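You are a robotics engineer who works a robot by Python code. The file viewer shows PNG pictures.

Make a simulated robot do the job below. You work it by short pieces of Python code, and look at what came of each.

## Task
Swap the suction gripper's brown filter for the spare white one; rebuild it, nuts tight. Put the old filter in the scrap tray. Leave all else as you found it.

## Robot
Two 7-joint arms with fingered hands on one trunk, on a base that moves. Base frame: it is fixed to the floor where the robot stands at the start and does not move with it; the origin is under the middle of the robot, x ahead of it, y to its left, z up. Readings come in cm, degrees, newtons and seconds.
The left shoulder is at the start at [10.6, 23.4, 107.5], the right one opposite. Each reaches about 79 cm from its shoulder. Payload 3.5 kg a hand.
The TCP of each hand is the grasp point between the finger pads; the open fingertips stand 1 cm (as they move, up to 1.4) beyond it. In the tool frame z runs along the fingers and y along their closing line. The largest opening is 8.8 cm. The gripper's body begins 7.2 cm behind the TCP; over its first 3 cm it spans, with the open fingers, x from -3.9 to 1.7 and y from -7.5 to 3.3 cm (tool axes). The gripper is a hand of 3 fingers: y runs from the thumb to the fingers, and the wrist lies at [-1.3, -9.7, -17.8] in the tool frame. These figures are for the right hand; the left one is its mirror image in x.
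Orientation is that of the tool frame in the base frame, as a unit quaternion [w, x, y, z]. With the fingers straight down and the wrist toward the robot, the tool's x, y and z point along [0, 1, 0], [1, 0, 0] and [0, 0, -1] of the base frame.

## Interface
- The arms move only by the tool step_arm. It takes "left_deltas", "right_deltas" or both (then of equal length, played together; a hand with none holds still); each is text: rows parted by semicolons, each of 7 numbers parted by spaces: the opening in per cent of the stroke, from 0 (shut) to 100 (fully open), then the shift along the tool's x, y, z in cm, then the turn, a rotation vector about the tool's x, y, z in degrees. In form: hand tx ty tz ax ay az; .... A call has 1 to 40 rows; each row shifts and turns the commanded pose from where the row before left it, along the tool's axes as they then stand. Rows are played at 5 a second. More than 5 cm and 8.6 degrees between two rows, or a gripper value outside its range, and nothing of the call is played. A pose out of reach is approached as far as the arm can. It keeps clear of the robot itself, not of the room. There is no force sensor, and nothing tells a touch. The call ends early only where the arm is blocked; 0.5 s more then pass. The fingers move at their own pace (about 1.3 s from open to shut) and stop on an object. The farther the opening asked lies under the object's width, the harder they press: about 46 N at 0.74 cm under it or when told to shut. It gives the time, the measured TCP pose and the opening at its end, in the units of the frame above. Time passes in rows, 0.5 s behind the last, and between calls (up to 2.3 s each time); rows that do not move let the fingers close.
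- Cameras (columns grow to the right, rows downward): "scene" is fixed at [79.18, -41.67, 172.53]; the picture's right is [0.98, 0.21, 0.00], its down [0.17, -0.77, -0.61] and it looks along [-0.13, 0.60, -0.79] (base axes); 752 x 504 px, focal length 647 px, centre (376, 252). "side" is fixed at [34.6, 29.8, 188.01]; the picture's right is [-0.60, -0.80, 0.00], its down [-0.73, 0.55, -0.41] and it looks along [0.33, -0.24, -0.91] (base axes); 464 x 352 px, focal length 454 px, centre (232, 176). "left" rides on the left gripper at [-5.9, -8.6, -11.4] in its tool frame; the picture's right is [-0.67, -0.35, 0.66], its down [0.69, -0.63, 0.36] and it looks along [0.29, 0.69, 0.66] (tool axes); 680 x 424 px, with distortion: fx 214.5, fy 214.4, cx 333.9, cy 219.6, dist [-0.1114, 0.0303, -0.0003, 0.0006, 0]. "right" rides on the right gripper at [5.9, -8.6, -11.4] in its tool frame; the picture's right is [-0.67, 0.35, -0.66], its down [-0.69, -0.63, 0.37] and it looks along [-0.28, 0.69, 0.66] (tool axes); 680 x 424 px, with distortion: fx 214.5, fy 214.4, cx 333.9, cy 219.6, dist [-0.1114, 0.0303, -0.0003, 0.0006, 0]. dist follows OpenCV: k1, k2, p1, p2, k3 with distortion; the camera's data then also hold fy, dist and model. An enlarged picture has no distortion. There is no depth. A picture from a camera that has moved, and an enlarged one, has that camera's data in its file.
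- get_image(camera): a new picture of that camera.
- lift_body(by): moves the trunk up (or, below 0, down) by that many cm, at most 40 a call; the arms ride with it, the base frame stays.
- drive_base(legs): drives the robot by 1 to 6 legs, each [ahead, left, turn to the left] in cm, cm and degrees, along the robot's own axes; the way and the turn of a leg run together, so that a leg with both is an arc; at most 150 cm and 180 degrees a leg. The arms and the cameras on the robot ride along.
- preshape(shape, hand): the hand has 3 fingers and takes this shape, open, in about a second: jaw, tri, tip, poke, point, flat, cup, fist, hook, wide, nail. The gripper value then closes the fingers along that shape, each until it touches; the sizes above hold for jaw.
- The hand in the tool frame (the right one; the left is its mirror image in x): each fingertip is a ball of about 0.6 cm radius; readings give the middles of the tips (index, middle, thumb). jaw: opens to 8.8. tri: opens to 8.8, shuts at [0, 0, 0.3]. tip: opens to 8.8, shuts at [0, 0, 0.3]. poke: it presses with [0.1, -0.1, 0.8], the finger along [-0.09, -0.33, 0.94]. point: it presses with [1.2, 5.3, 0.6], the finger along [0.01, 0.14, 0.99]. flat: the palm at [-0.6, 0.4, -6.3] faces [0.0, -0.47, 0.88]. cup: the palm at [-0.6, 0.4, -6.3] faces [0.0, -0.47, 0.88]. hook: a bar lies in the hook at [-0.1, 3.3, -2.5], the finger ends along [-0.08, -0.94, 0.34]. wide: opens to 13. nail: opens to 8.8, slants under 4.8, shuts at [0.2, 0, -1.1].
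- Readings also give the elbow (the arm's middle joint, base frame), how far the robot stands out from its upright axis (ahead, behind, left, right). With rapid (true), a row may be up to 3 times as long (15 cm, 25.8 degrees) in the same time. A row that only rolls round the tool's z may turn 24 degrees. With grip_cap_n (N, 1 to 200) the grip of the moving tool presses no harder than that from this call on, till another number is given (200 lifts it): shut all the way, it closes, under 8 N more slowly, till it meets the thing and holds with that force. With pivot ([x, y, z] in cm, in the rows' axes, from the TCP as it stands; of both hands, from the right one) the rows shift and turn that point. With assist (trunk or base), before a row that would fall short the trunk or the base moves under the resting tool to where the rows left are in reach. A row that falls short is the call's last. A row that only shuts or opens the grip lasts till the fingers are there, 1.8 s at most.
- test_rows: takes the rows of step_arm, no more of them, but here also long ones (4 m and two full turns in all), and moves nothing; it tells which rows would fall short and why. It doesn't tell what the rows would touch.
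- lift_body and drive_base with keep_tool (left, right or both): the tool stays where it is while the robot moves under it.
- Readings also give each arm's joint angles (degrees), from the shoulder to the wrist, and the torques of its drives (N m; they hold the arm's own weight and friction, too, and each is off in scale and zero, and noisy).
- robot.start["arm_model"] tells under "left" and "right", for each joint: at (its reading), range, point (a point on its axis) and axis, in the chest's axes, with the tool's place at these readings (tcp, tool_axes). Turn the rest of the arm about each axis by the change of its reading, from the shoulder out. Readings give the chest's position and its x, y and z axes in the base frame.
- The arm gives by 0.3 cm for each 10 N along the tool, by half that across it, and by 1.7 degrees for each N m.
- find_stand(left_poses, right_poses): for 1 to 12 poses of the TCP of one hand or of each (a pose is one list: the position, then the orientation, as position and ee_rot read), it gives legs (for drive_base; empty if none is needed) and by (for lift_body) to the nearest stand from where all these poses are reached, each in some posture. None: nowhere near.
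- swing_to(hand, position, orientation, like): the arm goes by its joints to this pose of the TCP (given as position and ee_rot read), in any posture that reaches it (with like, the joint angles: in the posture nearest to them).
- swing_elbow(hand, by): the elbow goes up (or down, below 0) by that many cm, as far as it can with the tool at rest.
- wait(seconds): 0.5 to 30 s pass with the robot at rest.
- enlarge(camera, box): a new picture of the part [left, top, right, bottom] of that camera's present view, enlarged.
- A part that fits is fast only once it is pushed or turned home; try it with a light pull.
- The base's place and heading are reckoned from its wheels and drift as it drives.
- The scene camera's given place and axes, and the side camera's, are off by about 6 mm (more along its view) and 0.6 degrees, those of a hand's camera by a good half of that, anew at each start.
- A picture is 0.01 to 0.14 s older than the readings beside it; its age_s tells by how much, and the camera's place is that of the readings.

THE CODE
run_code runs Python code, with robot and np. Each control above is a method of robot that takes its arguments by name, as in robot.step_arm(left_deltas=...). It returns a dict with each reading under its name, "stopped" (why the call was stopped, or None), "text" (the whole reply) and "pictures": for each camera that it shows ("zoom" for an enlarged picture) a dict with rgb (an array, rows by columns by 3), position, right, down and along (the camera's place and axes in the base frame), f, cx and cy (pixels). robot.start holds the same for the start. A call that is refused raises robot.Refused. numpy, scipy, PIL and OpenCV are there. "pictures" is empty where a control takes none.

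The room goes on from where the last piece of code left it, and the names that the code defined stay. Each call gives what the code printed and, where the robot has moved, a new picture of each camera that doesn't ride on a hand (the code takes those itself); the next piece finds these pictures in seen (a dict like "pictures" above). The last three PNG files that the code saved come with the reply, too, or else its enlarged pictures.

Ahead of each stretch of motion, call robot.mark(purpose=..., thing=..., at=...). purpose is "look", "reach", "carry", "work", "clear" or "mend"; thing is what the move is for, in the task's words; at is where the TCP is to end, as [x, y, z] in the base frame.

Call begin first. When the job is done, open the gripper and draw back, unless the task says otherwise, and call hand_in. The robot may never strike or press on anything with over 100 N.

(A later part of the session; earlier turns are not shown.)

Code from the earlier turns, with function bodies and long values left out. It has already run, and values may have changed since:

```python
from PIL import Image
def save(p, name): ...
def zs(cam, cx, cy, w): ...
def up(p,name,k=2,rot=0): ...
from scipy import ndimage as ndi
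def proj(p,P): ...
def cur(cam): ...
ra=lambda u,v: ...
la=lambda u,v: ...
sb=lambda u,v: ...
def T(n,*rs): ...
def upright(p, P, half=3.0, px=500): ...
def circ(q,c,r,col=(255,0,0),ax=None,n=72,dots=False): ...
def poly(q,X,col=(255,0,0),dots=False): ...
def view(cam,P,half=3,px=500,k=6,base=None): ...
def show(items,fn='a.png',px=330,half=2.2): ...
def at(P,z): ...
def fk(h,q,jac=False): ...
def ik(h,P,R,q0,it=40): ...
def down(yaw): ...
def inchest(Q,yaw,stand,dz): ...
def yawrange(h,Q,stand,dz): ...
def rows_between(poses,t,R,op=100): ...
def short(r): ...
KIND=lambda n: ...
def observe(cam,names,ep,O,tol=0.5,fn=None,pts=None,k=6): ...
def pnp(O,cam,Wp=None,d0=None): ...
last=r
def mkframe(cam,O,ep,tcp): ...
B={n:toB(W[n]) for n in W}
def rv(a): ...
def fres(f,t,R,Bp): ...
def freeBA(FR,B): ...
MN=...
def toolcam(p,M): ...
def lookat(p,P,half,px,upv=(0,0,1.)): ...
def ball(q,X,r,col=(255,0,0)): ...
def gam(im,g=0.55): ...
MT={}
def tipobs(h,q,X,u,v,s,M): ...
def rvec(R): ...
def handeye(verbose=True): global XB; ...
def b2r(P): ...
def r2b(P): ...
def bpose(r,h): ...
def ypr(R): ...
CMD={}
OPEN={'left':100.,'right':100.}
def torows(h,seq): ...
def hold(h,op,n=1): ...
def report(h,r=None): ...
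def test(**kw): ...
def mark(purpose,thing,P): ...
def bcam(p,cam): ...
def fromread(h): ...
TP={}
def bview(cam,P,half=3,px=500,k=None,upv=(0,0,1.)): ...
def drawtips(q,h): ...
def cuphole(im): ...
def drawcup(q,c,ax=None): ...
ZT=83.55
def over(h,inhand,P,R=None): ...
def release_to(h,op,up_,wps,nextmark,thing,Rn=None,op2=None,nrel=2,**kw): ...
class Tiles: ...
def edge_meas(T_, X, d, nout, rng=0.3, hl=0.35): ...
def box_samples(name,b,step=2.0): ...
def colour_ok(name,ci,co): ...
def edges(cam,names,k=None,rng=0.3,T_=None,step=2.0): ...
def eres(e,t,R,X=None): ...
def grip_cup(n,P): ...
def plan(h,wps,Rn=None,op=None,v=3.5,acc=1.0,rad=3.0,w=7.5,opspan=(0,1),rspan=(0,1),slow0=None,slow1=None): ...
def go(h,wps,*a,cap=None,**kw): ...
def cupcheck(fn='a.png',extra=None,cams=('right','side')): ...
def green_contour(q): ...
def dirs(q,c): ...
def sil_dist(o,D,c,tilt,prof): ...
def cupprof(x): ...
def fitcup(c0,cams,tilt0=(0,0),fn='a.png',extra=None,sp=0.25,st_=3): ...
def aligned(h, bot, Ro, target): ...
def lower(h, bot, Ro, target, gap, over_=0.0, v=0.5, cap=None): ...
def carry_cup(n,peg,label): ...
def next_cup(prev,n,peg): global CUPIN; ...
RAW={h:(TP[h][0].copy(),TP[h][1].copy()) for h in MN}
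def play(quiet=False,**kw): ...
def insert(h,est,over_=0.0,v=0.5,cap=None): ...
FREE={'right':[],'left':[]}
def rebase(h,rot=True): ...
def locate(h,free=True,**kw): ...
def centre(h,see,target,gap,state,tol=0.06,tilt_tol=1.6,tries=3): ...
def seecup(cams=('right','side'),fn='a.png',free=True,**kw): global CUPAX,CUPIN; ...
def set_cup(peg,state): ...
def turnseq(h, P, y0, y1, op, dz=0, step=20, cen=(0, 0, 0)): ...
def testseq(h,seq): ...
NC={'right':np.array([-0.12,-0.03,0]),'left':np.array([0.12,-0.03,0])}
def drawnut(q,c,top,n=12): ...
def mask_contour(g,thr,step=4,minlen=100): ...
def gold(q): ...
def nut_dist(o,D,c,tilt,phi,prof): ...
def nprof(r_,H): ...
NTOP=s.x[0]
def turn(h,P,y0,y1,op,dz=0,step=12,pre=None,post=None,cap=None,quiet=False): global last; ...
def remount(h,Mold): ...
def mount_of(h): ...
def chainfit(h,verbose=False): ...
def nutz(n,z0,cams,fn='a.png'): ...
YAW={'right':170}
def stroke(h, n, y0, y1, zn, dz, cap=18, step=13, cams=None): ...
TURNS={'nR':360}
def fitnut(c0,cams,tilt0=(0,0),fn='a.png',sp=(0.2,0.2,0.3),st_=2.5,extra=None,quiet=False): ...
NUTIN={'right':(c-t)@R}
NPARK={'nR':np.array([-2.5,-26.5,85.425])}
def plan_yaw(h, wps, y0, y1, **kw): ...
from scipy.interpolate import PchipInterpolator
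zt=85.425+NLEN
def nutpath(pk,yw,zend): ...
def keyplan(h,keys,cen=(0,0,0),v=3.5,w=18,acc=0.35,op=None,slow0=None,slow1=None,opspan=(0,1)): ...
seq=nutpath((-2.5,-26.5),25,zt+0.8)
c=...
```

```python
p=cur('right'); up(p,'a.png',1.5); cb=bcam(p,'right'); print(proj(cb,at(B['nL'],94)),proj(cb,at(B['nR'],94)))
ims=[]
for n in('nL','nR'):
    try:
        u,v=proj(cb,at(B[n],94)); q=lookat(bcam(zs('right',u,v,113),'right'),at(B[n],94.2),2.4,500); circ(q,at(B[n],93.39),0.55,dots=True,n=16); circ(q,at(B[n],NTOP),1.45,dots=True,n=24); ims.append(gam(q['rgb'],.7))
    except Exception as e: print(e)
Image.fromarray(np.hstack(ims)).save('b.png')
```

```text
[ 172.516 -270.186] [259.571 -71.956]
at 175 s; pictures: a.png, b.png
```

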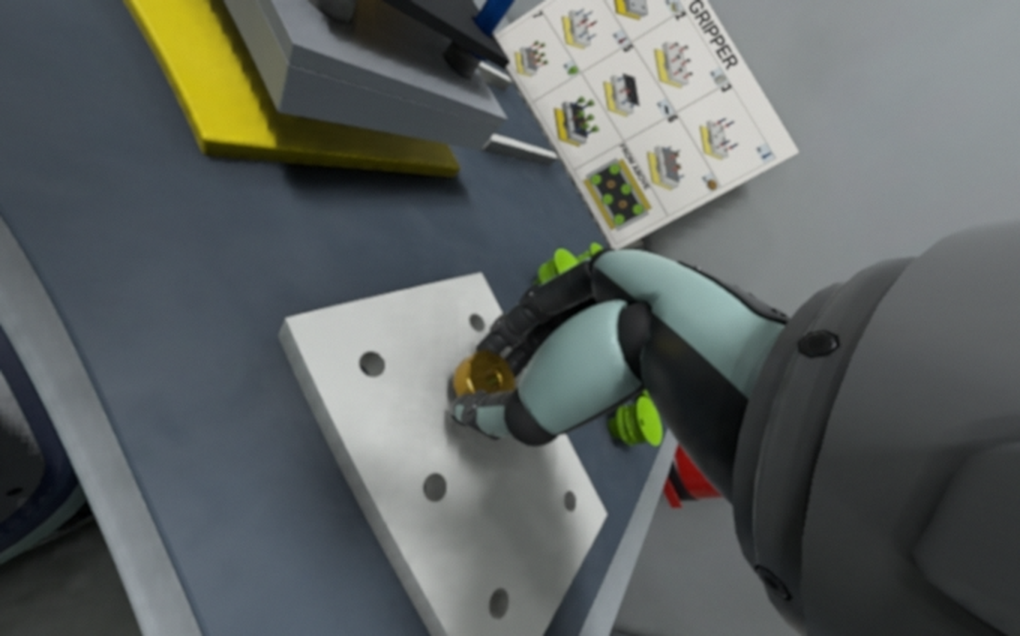

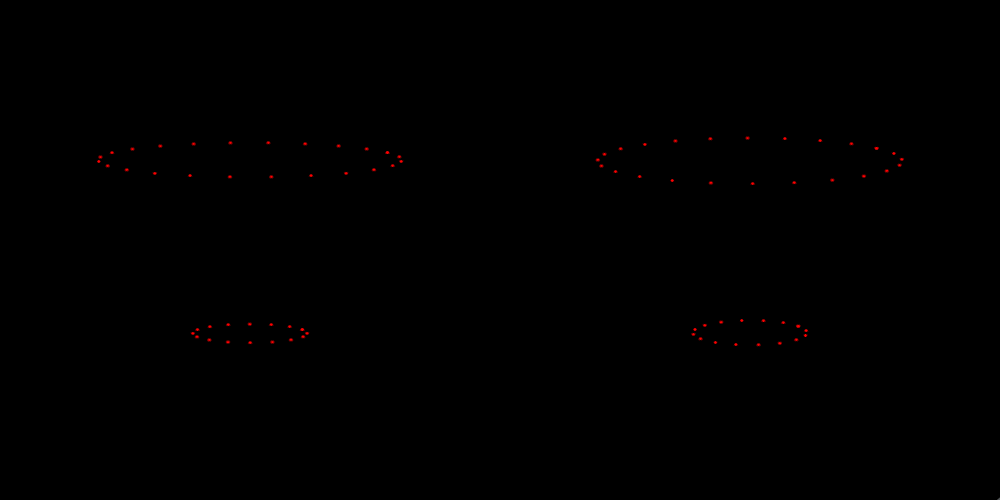

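```python
t,R=TP['right']; NUTIN['right']=(c-t)@R
rebase('right'); P=CMD['right'][0]+[0,0,86.8-c[2]-(CMD['right'][0][2]-t[2])]
play(right=plan('right',[P],v=0.5,acc=0.4))
t,R=locate('right',free=False); c,Ro,ph=fitnut(t+R@NUTIN['right'],('right','side'),st_=5); print('in hand',((c-t)@R).round(2),NUTIN['right'].round(2), last['right_joint torques'])
```

```text
right t=175.7 pos [ -2.43 -26.24  86.83] err [0.15 0.11 0.25] ypr [25.65  0.1  -0.14] w 1.98 tips [[0.65, 1.55, 0.33], [-0.9, 1.5, 0.26], [0.08, -1.77, 0.12]] 
  right see: 1/1 pts 27/27 edges rms 0.51 sd 0.008 tcp [ -2.38 -26.36  86.81] [25.63  0.15  0.24] vs read [ 0.05 -0.12 -0.02] vs cmd [ 0.2  -0.01  0.23]
  nut fit: top [ -2.33  -26.451  87.061] tilt [-1.9 -0.5] angle 6.8 [111, 157]
in hand [-0.11  0.01 -0.25] [-0.11  0.03 -0.22] [7.59, 4.5, 3.29, -0.67, -0.22, -0.21, 0.05]
at 176 s; pictures: scene, side, a.png
```

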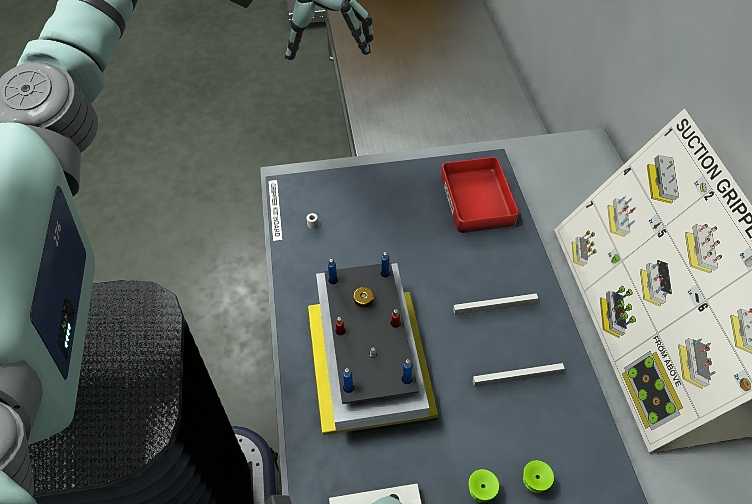

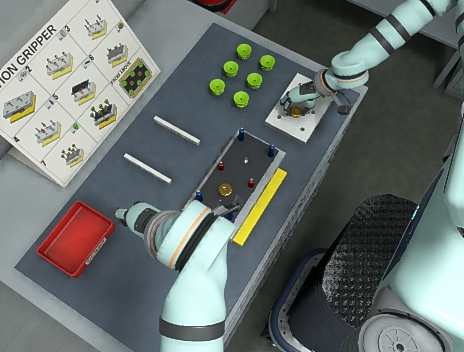

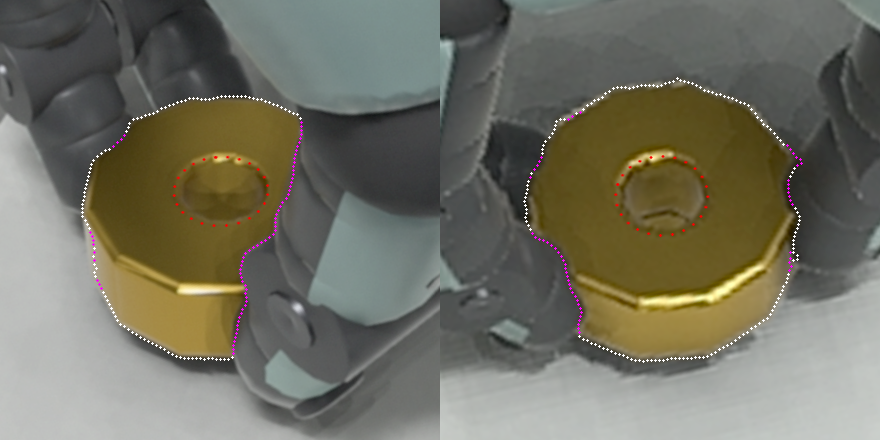

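```python
NPARK['nR']=c.copy()
rebase('right'); mark('clear','right nut',CMD['right'][0]+[0,0,6])
locate('left'); rebase('left')
for y0 in(-120,-140):
    sl=keyplan('left',[(0,0,0,0),(0,12,109,y0*.3),(0,5,101.5,y0*.65),(0,4.5,98.5,y0*.9),(0,4.5,96.9,y0)],cen=NC['left'],op=44,v=4,opspan=(0.1,0.6))
    more=turnseq('left',at(B['nL'],94.8),y0,10,44,cen=NC['left'],step=25)+turnseq('left',at(B['nL'],94.8),10,-190,44,cen=NC['left'],step=25)
    print(y0,len(sl),testseq('left',(sl+more)[:40])[:200])
for o,P,R in sl: print(round(o),P.round(1),ypr(R)[0])
```

```text
left see: 3/3 pts 1/1 edges rms 0.80 sd 0.098 tcp [ -1.    25.46 122.16] [-0.38 -0.12 -0.08] vs read [-0.06  0.06 -0.3 ] vs cmd [ 0.1   0.18 -0.36]
-120 19 left hand would fall short: row 36, 37 (row 36: joint 5 at its end (1 is at the shoulder); short by 0.1 cm and 3.0 degrees; another posture of the arm reaches the last pose; with assist the robot look
-140 21 left hand would fall short: row 38, 39 (row 38: joint 5 at its end (1 is at the shoulder); short by 0.1 cm and 3.0 degrees; another posture of the arm reaches the last pose; with assist the robot look
100 [ -0.9  24.8 121.6] -1.41
100 [ -0.8  23.2 120.1] -4.44
95 [ -0.5  20.8 117.8] -10.15
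87 [ -0.3  18.3 115.4] -17.3
79 [ -0.2  16.1 113.3] -24.58
71 [ -0.1  14.2 111.3] -31.95
64 [ -0.1  12.5 109.6] -39.38
58 [ -0.1  10.9 108. ] -46.77
52 [ -0.1   9.4 106.6] -54.16
46 [ -0.1   8.1 105.4] -61.49
44 [ -0.1   6.9 104.3] -68.78
44 [ -0.1   6.  103.3] -76.05
44 [ -0.1   5.3 102.4] -83.37
44 [ -0.1   5.  101.5] -90.77
44 [ -0.1   4.8 100.8] -98.33
44 [ -0.1   4.7 100.2] -106.03
44 [-0.1  4.6 99.6] -113.8
44 [-0.1  4.5 98.9] -121.51
44 [-0.1  4.6 98.2] -129.09
44 [-0.1  4.6 97.3] -136.47
44 [-0.1  4.6 96.9] -140.0
at 176 s; pictures: scene, side, 1535_zoom.png, 1536_zoom.png, 1537_zoom.png
```

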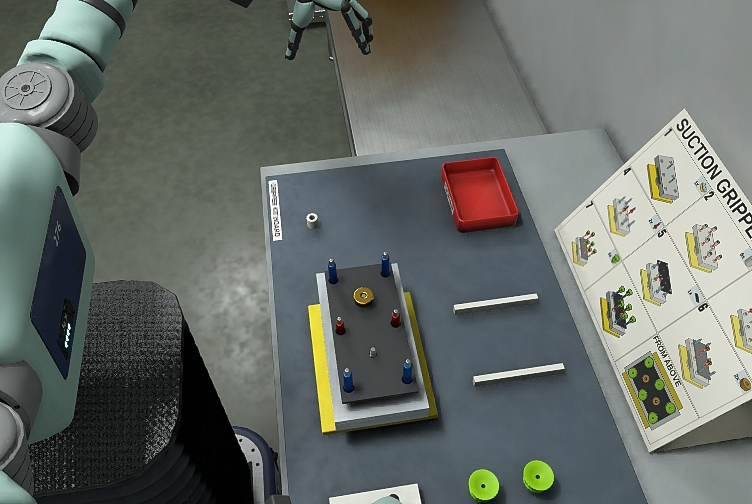

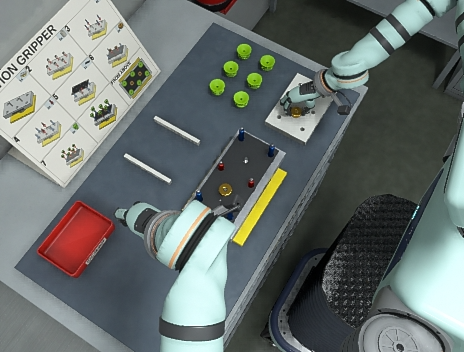

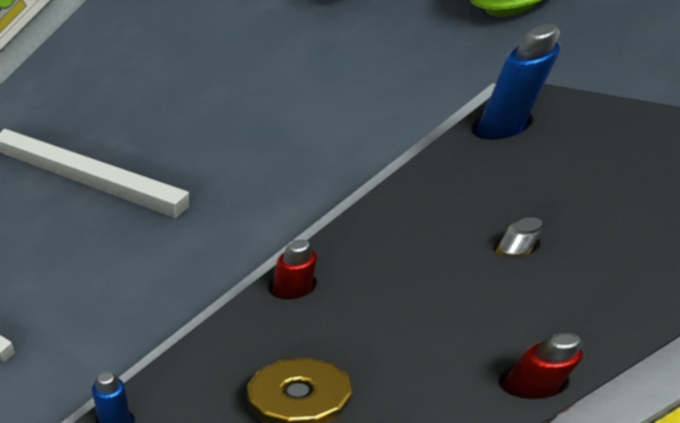

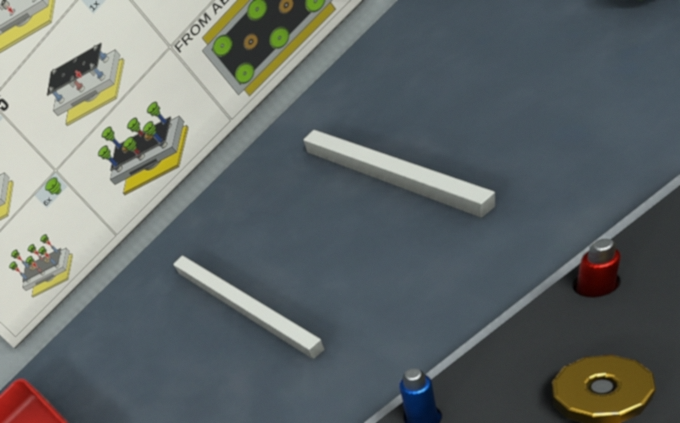

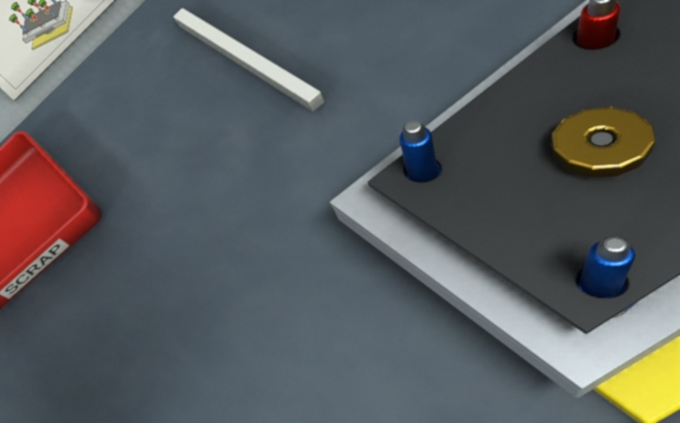

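```python
FREE['left']=[]; TP['left']=bpose(last,'left'); CMD['left']=(TP['left'][0].copy(),down(-0.2)); RAW['left']=(CMD['left'][0].copy(),CMD['left'][1].copy())
sl=keyplan('left',[(0,0,0,0),(0,12,109,-42),(0,5,101.5,-91),(0,4.5,98.5,-126),(0,4.5,97.2,-140)],cen=NC['left'],op=44,v=4,opspan=(0.1,0.6))
OPEN['right']=50; sr=hold('right',50,4)+plan('right',[CMD['right'][0]+[0,0,6]],v=2)
mark('reach','left nut',at(B['nL'],94.75))
r=play(left=sl,right=sr); print(r['left_joint angles'])
locate('right'); NPARK['nR']=fitnut(NPARK['nR'],('right','side'),fn='b.png')[0]
locate('left'); Mo={h:mount_of(h) for h in MN}; handeye(2)
for h in MN: remount(h,Mo[h]); print(h,(MT[h][0]-Mo[h][0]).round(2),TP[h][0].round(2))
z=nutz('nL',NTOP,('left','scene'))
t,R=TP['left']; q=bview('left',t-[0,0,1],4,500); drawtips(q,'left'); q['rgb']=gam(q['rgb'],.7); save(q,'c.png')
```

```text
left t=181.1 pos [-0.43  4.49 97.3 ] err [-0.33 -0.08  0.1 ] ypr [-139.99    0.06    0.07] w 3.67 tips [[-0.47, 2.48, 0.31], [0.89, 2.53, 0.36], [-0.09, -2.59, 0.24]] 
right t=181.1 pos [ -2.54 -26.3   92.63] err [0.04 0.05 0.05] ypr [25.65  0.1  -0.14] w 4.3 tips [[0.53, 2.86, 0.41], [-0.91, 2.86, 0.3], [0.01, -2.91, 0.23]] 
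[73.9, 35.5, -53.3, 82.2, 148.2, -115.3, -41.0]
  right see: 3/3 pts 30/30 edges rms 0.40 sd 0.010 tcp [ -2.46 -26.3   92.64] [25.63  0.15  0.19] vs read [ 0.08 -0.    0.  ] vs cmd [0.12 0.05 0.05]
  nut fit: top [ -2.338 -26.486  87.056] tilt [0.8 1.1] angle 6.2 [172, 180]
  left see: 2/4 pts 38/38 edges rms 0.48 sd 0.029 tcp [-0.36  4.67 97.29] [-140.19    0.11   -0.13] vs read [ 0.08  0.18 -0.01] vs cmd [-0.26  0.1   0.09]
bench [ 0.183 -0.273 -0.214 -0.028 -0.01  -0.385] +- [0.025 0.025 0.043 0.013 0.013 0.028]
ep0 [0.046 0.176 0.242]
left [ 0.128  0.094  0.151 -0.178 -0.078  0.188] +- [0.024 0.025 0.044 0.04  0.037 0.041]
right [-0.541 -0.113  0.424  0.189  0.086  0.488] +- [0.01  0.009 0.043 0.022 0.018 0.023]
right [ 0.06  0.03 -0.02] [-0.17  0.21 -0.01] [0.15 0.15 0.07] [-0.15  0.15 -0.03]
left [ 0.    0.14 -0.02] [-0.11  0.07 -0.17] [ 0.03  0.14 -0.  ] [-0.11  0.   -0.05]
right [-0.01 -0.   -0.02] [ -2.46 -26.29  92.62]
left [-0.03 -0.04 -0.02] [-0.37  4.63 97.27]
  nL up -0.020 angle 1.0 inl 276
at 181 s; pictures: scene, side, b.png, a.png, c.png
```

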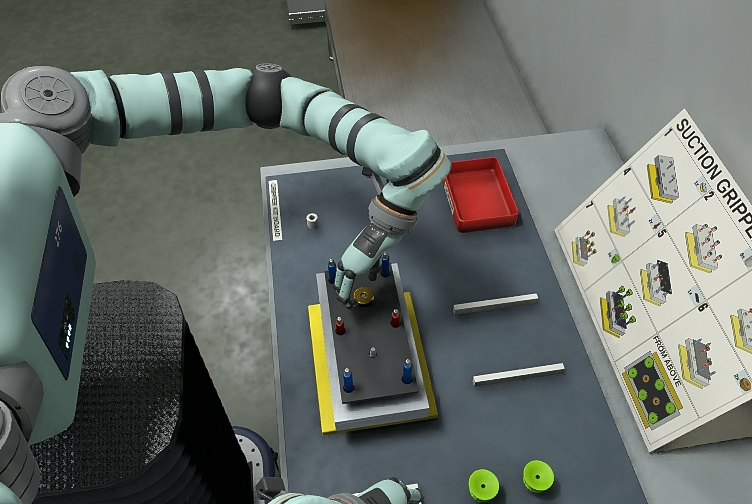

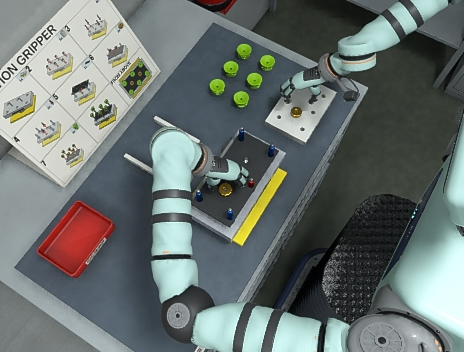

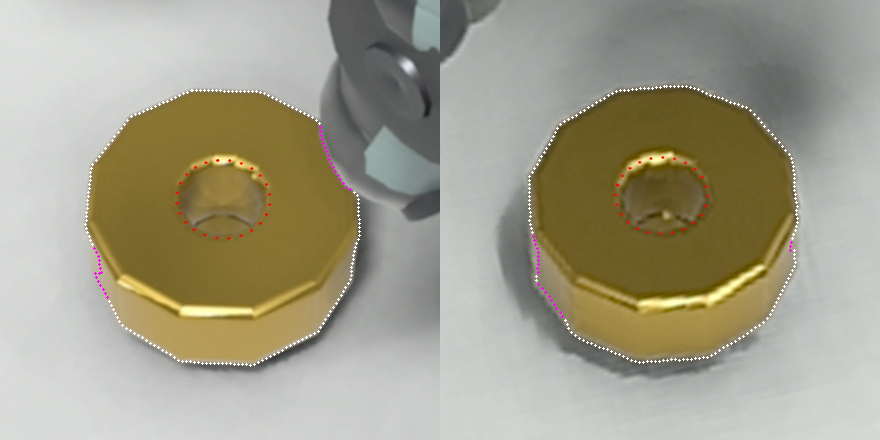

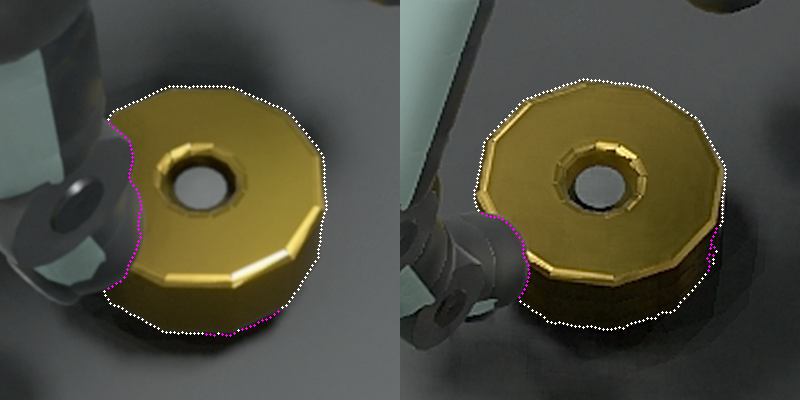

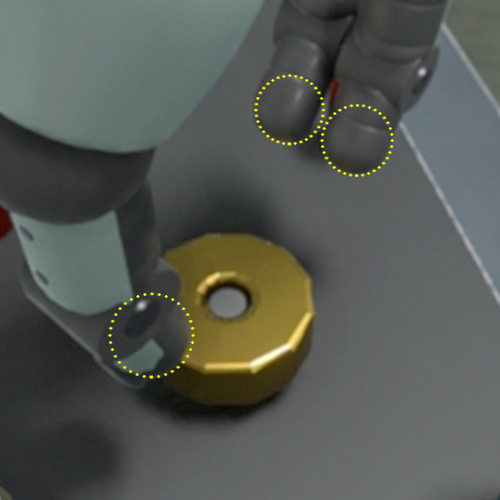

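```python
rebase('left'); P=at(B['nL'],94.76); cen=NC['left']
dn=[(44,P-down(-140)@cen,down(-140))]
print(testseq('left',dn+turnseq('left',P,-140,10,44,cen=cen,step=13)))
print(testseq('left',dn+turnseq('left',P,-140,10,44,cen=cen,step=16)+turnseq('left',P,10,-190,44,cen=cen,step=13)))
play(left=plan('left',[P-down(-140)@cen],down(-140),v=1.2,acc=0.6))
t,R=locate('left'); print('axis off',(t+R@cen-P).round(2))
```

```text
every row is in reach
left hand would fall short: row 30, 31 (row 30: joint 5 at its end (1 is at the shoulder); short by 0.2 cm and 7.0 degrees; another posture of the arm reaches the last pose; with assist the robot looks for a place from which the rows are in reach)
left t=182.1 pos [ 0.03  4.64 94.71] err [ 0.13  0.07 -0.05] ypr [-140.13   -0.34    0.29] w 3.67 tips [[-0.47, 2.48, 0.31], [0.89, 2.53, 0.36], [-0.09, -2.59, 0.24]] 
  left see: 1/2 pts 38/38 edges rms 0.37 sd 0.030 tcp [-0.05  4.63 94.73] [-140.16   -0.35    0.06] vs read [-0.08 -0.01  0.02] vs cmd [ 0.05  0.06 -0.03]
axis off [ 0.05  0.06 -0.03]
at 182 s; pictures: scene, side, 1615_zoom.png, 1616_zoom.png, 1617_zoom.png
```

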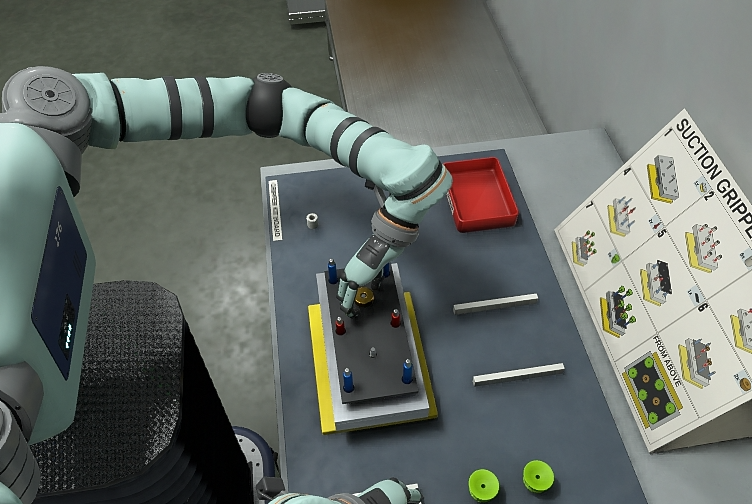

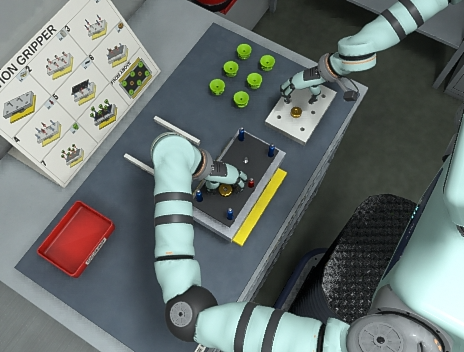

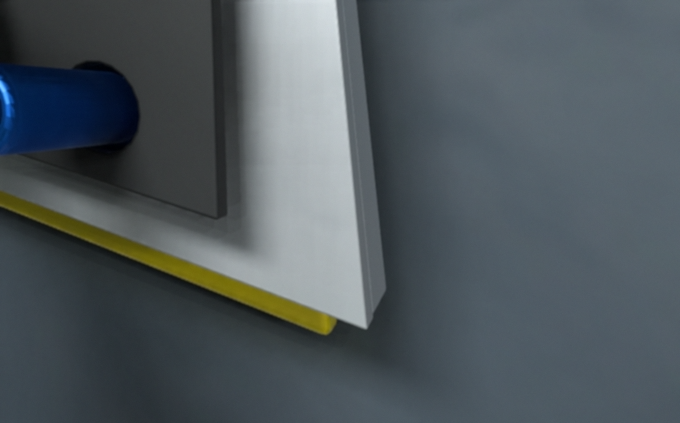

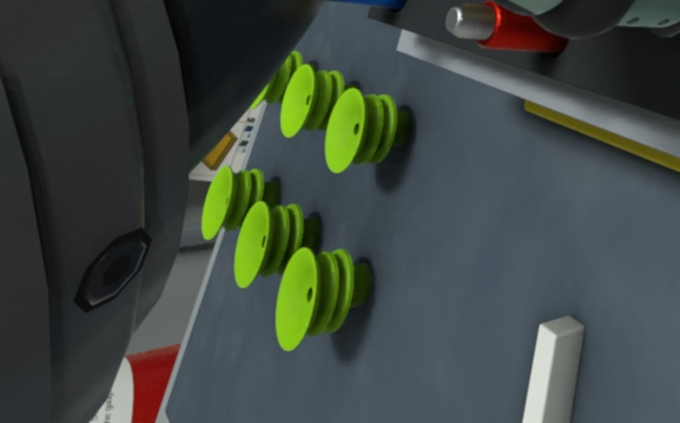

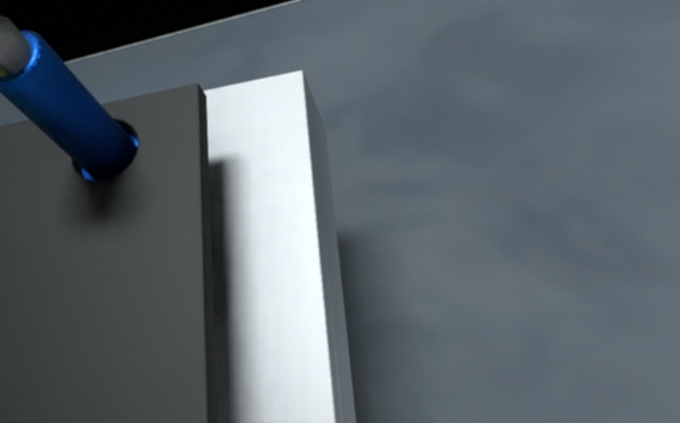

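```python
rebase('left'); mark('work','left nut',at(B['nL'],94.8))
r=turn('left',P,-140,12,0,dz=0.08,pre=hold('left',0),cap=32,step=12); print(r['left_joint angles'],r['left_joint torques'])
YAW['left']=12; TURNS['nL']=152
locate('left',free=False); z=nutz('nL',NTOP+.05,('left','scene'))
for y0 in(-190,-180,-172,-165):
    print(y0,testseq('left',turnseq('left',P,12,y0,44,cen=cen,step=21)+turnseq('left',P,y0,12,44,cen=cen,step=13))[:150])
```

```text
left t=186.1 pos [ 0.17  4.35 94.65] err [ 0.11 -0.03 -0.19] ypr [12.21 -0.11 -0.46] w 1.74 tips [[-0.4, 1.66, 0.26], [1.02, 1.6, 0.29], [0.06, -1.66, 0.16]] 
[72.7, 36.0, -66.2, 118.5, 87.0, -132.7, 147.7] [13.48, 3.04, 6.67, -0.25, -1.35, -0.93, 0.17]
  left see: 0/0 pts 36/36 edges rms 0.43 sd 0.011 tcp [ 0.08  4.23 94.82] [12.11 -0.05 -0.33] vs read [-0.09 -0.12  0.17] vs cmd [ 0.03 -0.16 -0.02]
  nL up 0.057 angle 5.8 inl 244
-190 every row is in reach
-180 every row is in reach
-172 every row is in reach
-165 every row is in reach
at 186 s; pictures: scene, side, a.png
```

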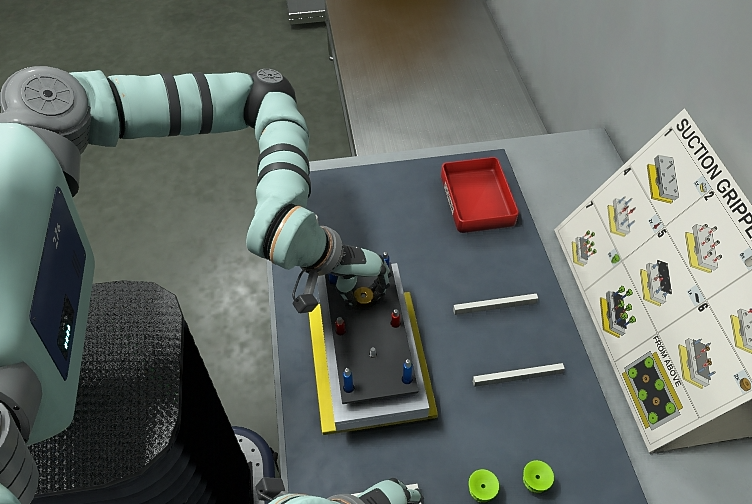

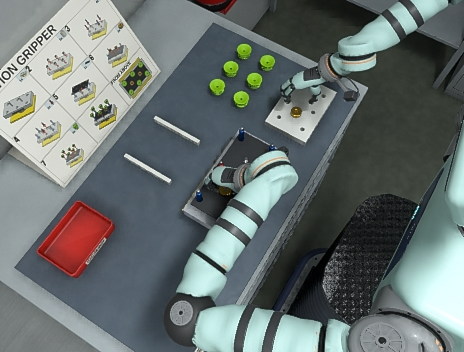

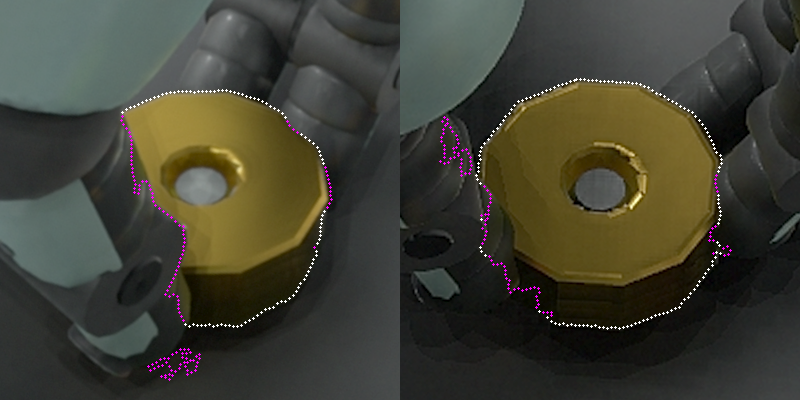

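```python
def stroke(h,n,y0,y1,zn,dz,cap=18,step=13,cams=None,zoff=0):
    rebase(h); zg=zn-NTOP+94.76+zoff; P=at(B[n],zg); sg=np.sign(y1-y0)
    t0=CMD[h][0]+CMD[h][1]@NC[h]; d=t0-P
    for k in range(5):
        a,b=(y0+sg*8*k,y1) if abs(y0)>abs(y1) else (y0,y1-sg*8*k)
        back=turnseq(h,P,YAW[h],a,44,step=21,cen=NC[h])
        back=[(o,p+d*max(0,1-(i+1)/4),R) for i,(o,p,R) in enumerate(back)]
        if 'every row' in testseq(h,back+turnseq(h,P,a,b,0,dz,step,NC[h])): break
    else: raise RuntimeError('no stroke in reach')
    pre=hold(h,44)+back+[(0,back[-1][1],back[-1][2])]
    r=turn(h,P,a,b,0,dz=dz,step=step,pre=pre,cap=cap); YAW[h]=b; TURNS[n]+=b-a; print('  ',TURNS[n],r[h+'_joint angles'])
    locate(h,free=False); return nutz(n,zn+0.07*sg,cams or (h,'scene'))
for i in range(4):
    z1=stroke('left','nL',-186,12,z,0.28); dz_=z1-z; z=z1
    if dz_>0.15 or dz_<0.01: break
```

```text
left t=196.4 pos [ 0.02  4.12 94.99] err [-0.03 -0.27 -0.11] ypr [11.96 -0.17 -0.1 ] w 2.09 tips [[-0.64, 1.54, 0.34], [1.0, 1.61, 0.23], [0.02, -1.85, 0.22]] 
   350 [128.8, 29.8, -125.4, 118.1, 82.2, -65.3, 153.6]
  left see: 0/0 pts 40/40 edges rms 0.43 sd 0.011 tcp [ 0.16  4.07 94.95] [11.97 -0.11 -0.04] vs read [ 0.13 -0.05 -0.04] vs cmd [ 0.1  -0.31 -0.15]
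  nL up 0.128 angle 14.7 inl 258
left t=205.0 pos [ 0.12  4.32 95.13] err [ 0.07 -0.07 -0.04] ypr [12.21 -0.07 -0.05] w 2.01 tips [[-0.56, 1.68, 0.36], [0.9, 1.55, 0.25], [0.02, -1.85, 0.22]] 
   548 [129.4, 30.4, -125.3, 118.6, 83.0, -65.5, 153.4]
  left see: 0/0 pts 40/40 edges rms 0.43 sd 0.011 tcp [ 0.07  4.33 95.11] [12.26 -0.07  0.13] vs read [-0.05  0.01 -0.01] vs cmd [ 0.02 -0.06 -0.05]
  nL up 0.194 angle 29.0 inl 253
left t=214.0 pos [ 0.02  4.27 95.13] err [-0.04 -0.12 -0.11] ypr [12.27 -0.02 -0.15] w 1.86 tips [[-0.42, 1.41, 0.39], [0.91, 1.66, 0.33], [-0.01, -1.83, 0.28]] 
   746 [128.7, 30.3, -124.9, 118.2, 83.1, -66.2, 153.5]
  left see: 0/0 pts 40/40 edges rms 0.43 sd 0.011 tcp [ 0.15  4.22 95.16] [12.47 -0.06  0.02] vs read [ 0.13 -0.05  0.03] vs cmd [ 0.09 -0.17 -0.07]
  nL up 0.262 angle 8.5 inl 245
left t=223.0 pos [ 0.12  4.36 95.42] err [ 0.06 -0.03  0.11] ypr [11.96  0.08 -0.1 ] w 2.07 tips [[-0.52, 1.61, 0.28], [0.83, 1.61, 0.25], [-0.09, -1.75, 0.2]] 
   944 [130.2, 29.2, -126.7, 118.1, 82.6, -63.6, 153.2]
  left see: 0/1 pts 39/39 edges rms 0.46 sd 0.011 tcp [ 0.08  4.34 95.36] [12.06  0.11  0.07] vs read [-0.04 -0.03 -0.06] vs cmd [ 0.03 -0.05  0.06]
  nL up 0.331 angle 26.8 inl 234
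at 223 s; pictures: scene, side, a.png
```

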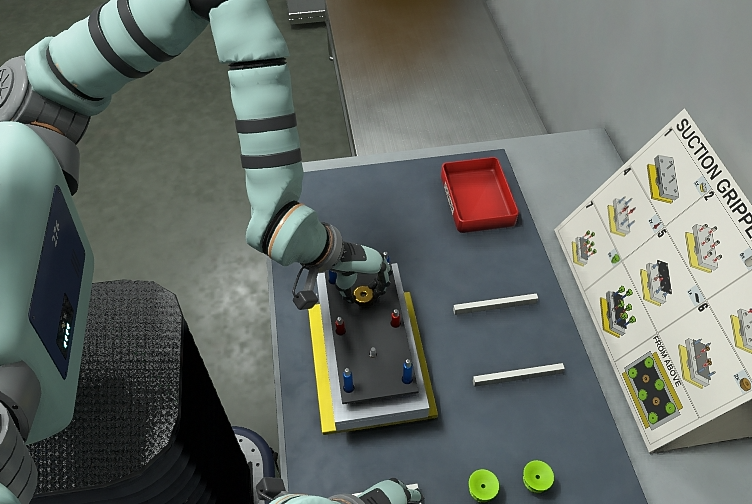

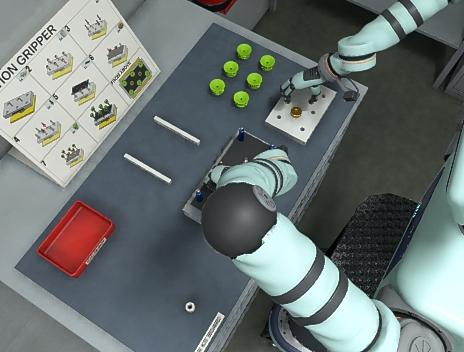

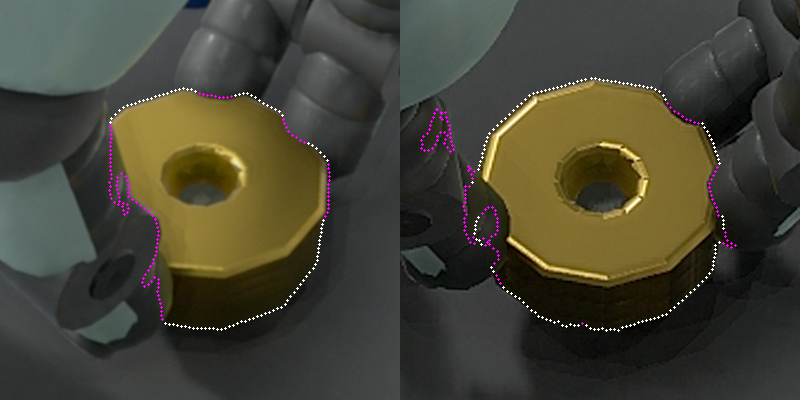

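```python
for i in range(4):
    z1=stroke('left','nL',-186,12,z,0.28,zoff=-0.1); dz_=z1-z; z=z1
    if dz_>0.13 or dz_<0.01: break
c,Ro,ph=fitnut(at(B['nL'],z),('left','scene'),st_=5,fn='b.png'); t,R=TP['left']; NUTIN['left']=(c-t)@R; print(NUTIN)
```

```text
left t=231.6 pos [ 0.14  4.33 95.4 ] err [ 0.08 -0.06  0.12] ypr [11.86  0.03  0.  ] w 1.97 tips [[-0.6, 1.44, 0.36], [0.83, 1.61, 0.25], [-0.07, -1.85, 0.19]] 
   1142 [129.1, 30.2, -125.4, 118.2, 82.8, -65.1, 152.6]
  left see: 0/1 pts 40/40 edges rms 0.48 sd 0.011 tcp [ 0.1   4.31 95.34] [11.77  0.11  0.17] vs read [-0.04 -0.02 -0.05] vs cmd [ 0.04 -0.07  0.07]
  nL up 0.393 angle 4.4 inl 252
left t=240.6 pos [ 0.08  4.51 95.35] err [0.02 0.12 0.01] ypr [12.01  0.08  0.16] w 2.08 tips [[-0.47, 1.72, 0.3], [0.97, 1.6, 0.31], [-0.02, -1.74, 0.21]] 
   1340 [129.0, 31.1, -124.6, 118.7, 83.5, -66.3, 152.4]
  left see: 0/0 pts 39/39 edges rms 0.45 sd 0.011 tcp [ 0.02  4.44 95.42] [12.07  0.11  0.25] vs read [-0.06 -0.06  0.08] vs cmd [-0.04  0.05  0.09]
  nL up 0.458 angle 21.4 inl 246
left t=249.1 pos [ 0.17  4.39 95.69] err [ 0.12 -0.    0.29] ypr [11.96  0.34 -0.09] w 1.99 tips [[-0.48, 1.61, 0.26], [0.92, 1.69, 0.24], [-0.02, -1.74, 0.21]] 
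   1538 [131.4, 29.3, -127.0, 118.4, 83.4, -63.0, 152.5]
  left see: 0/1 pts 39/39 edges rms 0.45 sd 0.012 tcp [ 0.11  4.35 95.7 ] [11.93  0.21  0.01] vs read [-0.06 -0.03  0.02] vs cmd [ 0.05 -0.04  0.3 ]
  nL up 0.761 angle 4.5 inl 173
  nut fit: top [ 0.084  4.536 95.795] tilt [-0.9  1.6] angle 3.3 [107, 149]
{'right': array([-0.107,  0.026, -0.218]), 'left': array([ 0.184,  0.015, -0.092])}
at 249 s; pictures: scene, side, a.png, b.png
```

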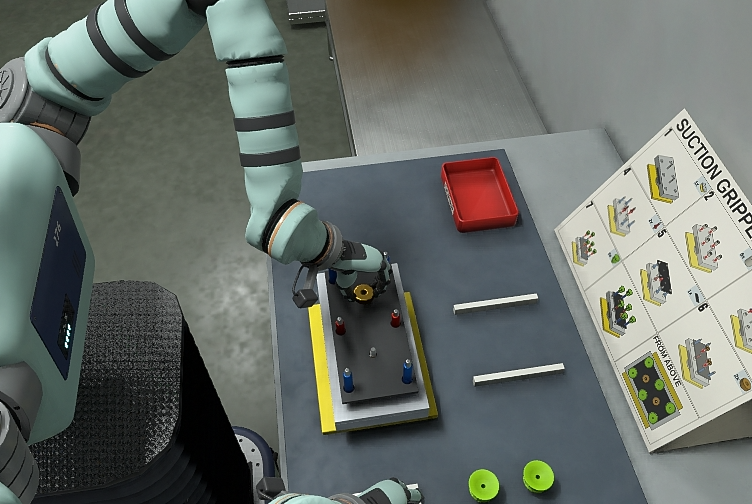

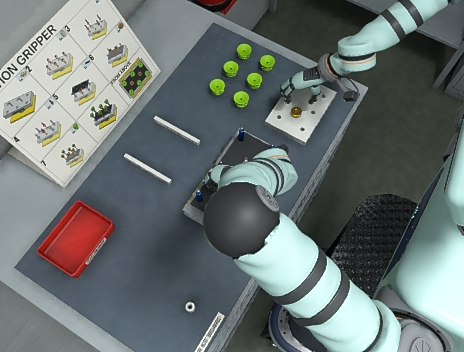

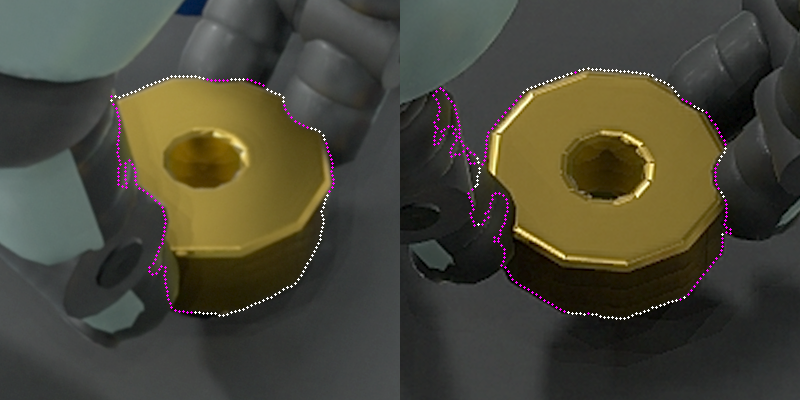

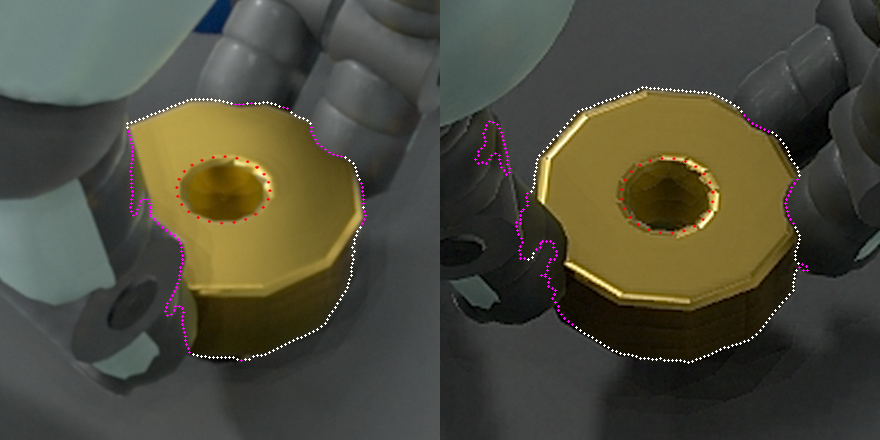

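```python
FREE['left']=FREE['left'][-1:]+[(RAW['left'],TP['left'])]*2
rebase('left'); NPARK['nL']=np.array([5,23,ZT+1.64])
pk=NPARK['nL']
seq=keyplan('left',[(0,0,0,12),(0.08,4.53,97.2,12),(0.1,4.7,100,10),(0.6,8,102,7),(3.5,19,100.5,2),(5,22.6,93,0),(5,23,pk[2]+0.8,0)],cen=NUTIN['left'],slow0=(1.0,0.5))
print(len(seq),testseq('left',seq+[(0,seq[-1][1]-[0,0,1.2],seq[-1][2])])[:200])
mark('carry','left nut',pk)
r=play(left=seq); print(r['left_joint angles'])
t,R=locate('left'); c,Ro,ph=fitnut(t+R@NUTIN['left'],('left','scene','side'),st_=5); NUTIN['left']=(c-t)@R; print(NUTIN)
```

```text
15 every row is in reach
left t=253.0 pos [ 5.14 22.62 85.84] err [ 0.15 -0.2  -0.05] ypr [-0.14 -0.1  -0.21] w 1.97 tips [[-0.48, 1.61, 0.26], [0.92, 1.69, 0.24], [-0.02, -1.71, 0.25]] 
[97.5, 63.8, -121.6, 114.1, 44.2, -51.5, 121.3]
  left see: 0/0 pts 7/7 edges rms 0.05 sd 0.120 tcp [ 5.12 22.57 85.85] [-0.14 -0.12 -0.2 ] vs read [-0.02 -0.04  0.01] vs cmd [ 0.13 -0.24 -0.05]
  nut fit: top [ 5.212 22.757 85.878] tilt [-0.9  3.3] angle 21.1 [96, 142, 6]
{'right': array([-0.107,  0.026, -0.218]), 'left': array([ 0.184,  0.096, -0.029])}
at 253 s; pictures: scene, side, a.png
```

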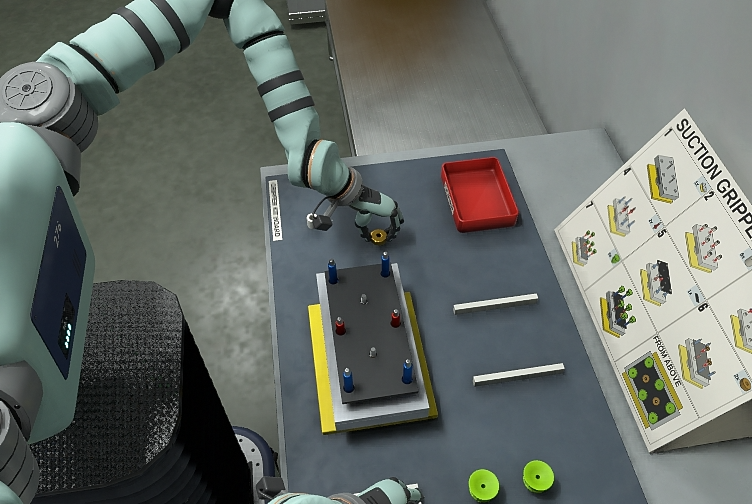

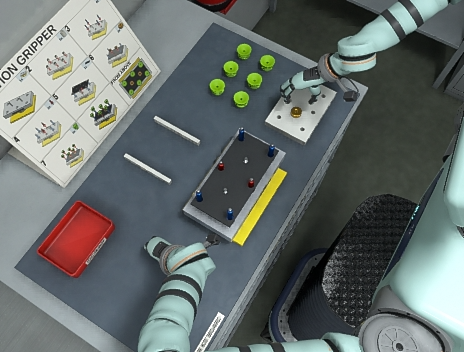

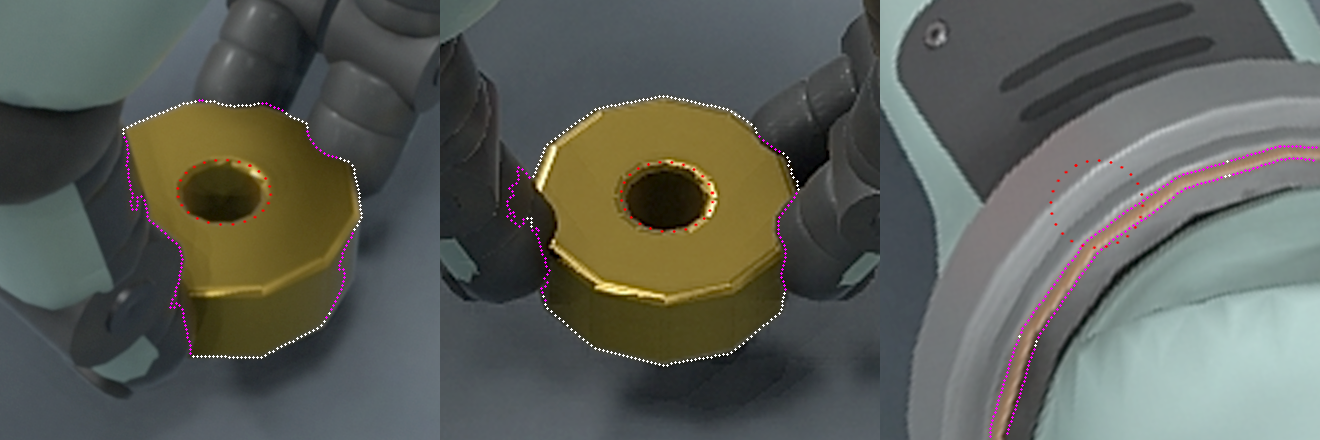

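```python
P=CMD['left'][0]+[0,0,-0.78]
play(left=plan('left',[P],v=0.5,acc=0.4))
t,R=locate('left',free=False); c,Ro,ph=fitnut(t+R@NUTIN['left'],('left','scene'),st_=5)
assert abs(c[2]-(ZT+1.64))<0.15
mark('clear','left nut',P+[0,0,7]); play(left=hold('left',50),quiet=True)
play(left=plan('left',[P+[0,0,7]],v=2.5))
locate('left'); NPARK['nL']=fitnut(c,('left','scene'),fn='b.png')[0]
mark('reach','black plate',[0,-2.5,93.5])
r=robot.preshape(shape='wide',hand='right'); last=r; OPEN['right']=100.; print(r['text'])
t,R=locate('right',free=False)
QS={}
for cam in('right','side'):
    QS[cam]=bview(cam,t+R@[0,0,-2.5],9,800); drawtips(QS[cam],'right'); QS[cam]['rgb']=gam(QS[cam]['rgb'],0.6)
Image.fromarray(np.hstack([QS[c]['rgb'] for c in QS])).save('c.png')
```

```text
left t=254.1 pos [ 5.01 22.65 85.06] err [ 0.02 -0.17 -0.05] ypr [-0.14 -0.1  -0.21] w 1.99 tips [[-0.48, 1.61, 0.26], [0.85, 1.57, 0.3], [-0.11, -1.85, 0.29]] 
  left see: 0/0 pts 7/7 edges rms 0.07 sd 0.124 tcp [ 5.03 22.68 85.09] [-0.12 -0.09 -0.22] vs read [0.02 0.03 0.02] vs cmd [ 0.05 -0.14 -0.03]
  nut fit: top [ 5.063 22.768 85.15 ] tilt [-0.2  2. ] angle 23.7 [91, 143]
left t=256.9 pos [ 5.17 22.67 91.96] err [ 0.18 -0.15 -0.15] ypr [-0.14 -0.1  -0.21] w 4.25 tips [[-0.48, 2.81, 0.35], [1.04, 2.88, 0.42], [-0.04, -2.73, 0.37]] 
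  left see: 0/0 pts 11/11 edges rms 0.15 sd 0.102 tcp [ 5.18 22.71 91.96] [-0.14 -0.07 -0.17] vs read [0.02 0.05 0.  ] vs cmd [ 0.2  -0.1  -0.15]
  nut fit: top [ 5.057 22.769 85.022] tilt [0.  0.1] angle 23.0 [167, 171]
time_s: 257.8
left_position: [63.65, 27.14, 91.74]
left_ee_rot: [0.002, 0.566, 0.824, 0.001]
left_width: 4.25
left_shape: jaw
left_fingertips: [[-0.48, 2.81, 0.35], [1.04, 2.88, 0.42], [-0.04, -2.73, 0.37]]
left_joint angles: [107.3, 68.5, -123.4, 118.5, 54.3, -51.0, 114.1]
left_joint torques: [10.68, 1.37, 4.25, -1.09, -0.15, -0.05, 0.07]
left_elbow: [35.84, 37.48, 128.17]
right_position: [74.2, -21.3, 92.35]
right_ee_rot: [0.0, 0.368, 0.93, 0.001]
right_width: 12.81
right_shape: wide
right_fingertips: [[0.54, 7.0, -1.14], [-0.91, 6.93, -0.94], [-0.16, -7.05, -1.11]]
right_joint angles: [94.6, 89.2, -112.0, 130.0, -144.8, 36.2, -127.6]
right_joint torques: [8.15, 3.53, 3.7, -0.85, -0.26, -0.26, 0.02]
right_elbow: [60.96, -52.71, 126.03]
trunk travel left (down, up): [-25.0, 20.4]
robot x, y, heading: [25.01, -12.1, 21.1]
stands out: [55.6, 26.4, 50.6, 57.7]
chest position: [25.71, -12.27, 117.52]
chest axes: [[0.9283, 0.3547, -0.1119], [-0.3569, 0.9341, 0.0003], [0.1046, 0.0396, 0.9937]]
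  right see: 2/3 pts 32/32 edges rms 0.41 sd 0.010 tcp [ -2.45 -26.26  92.59] [25.62  0.1   0.17] vs read [0.04 0.07 0.04] vs cmd [0.13 0.09 0.01]
at 258 s; pictures: scene, side, a.png, b.png, c.png
```

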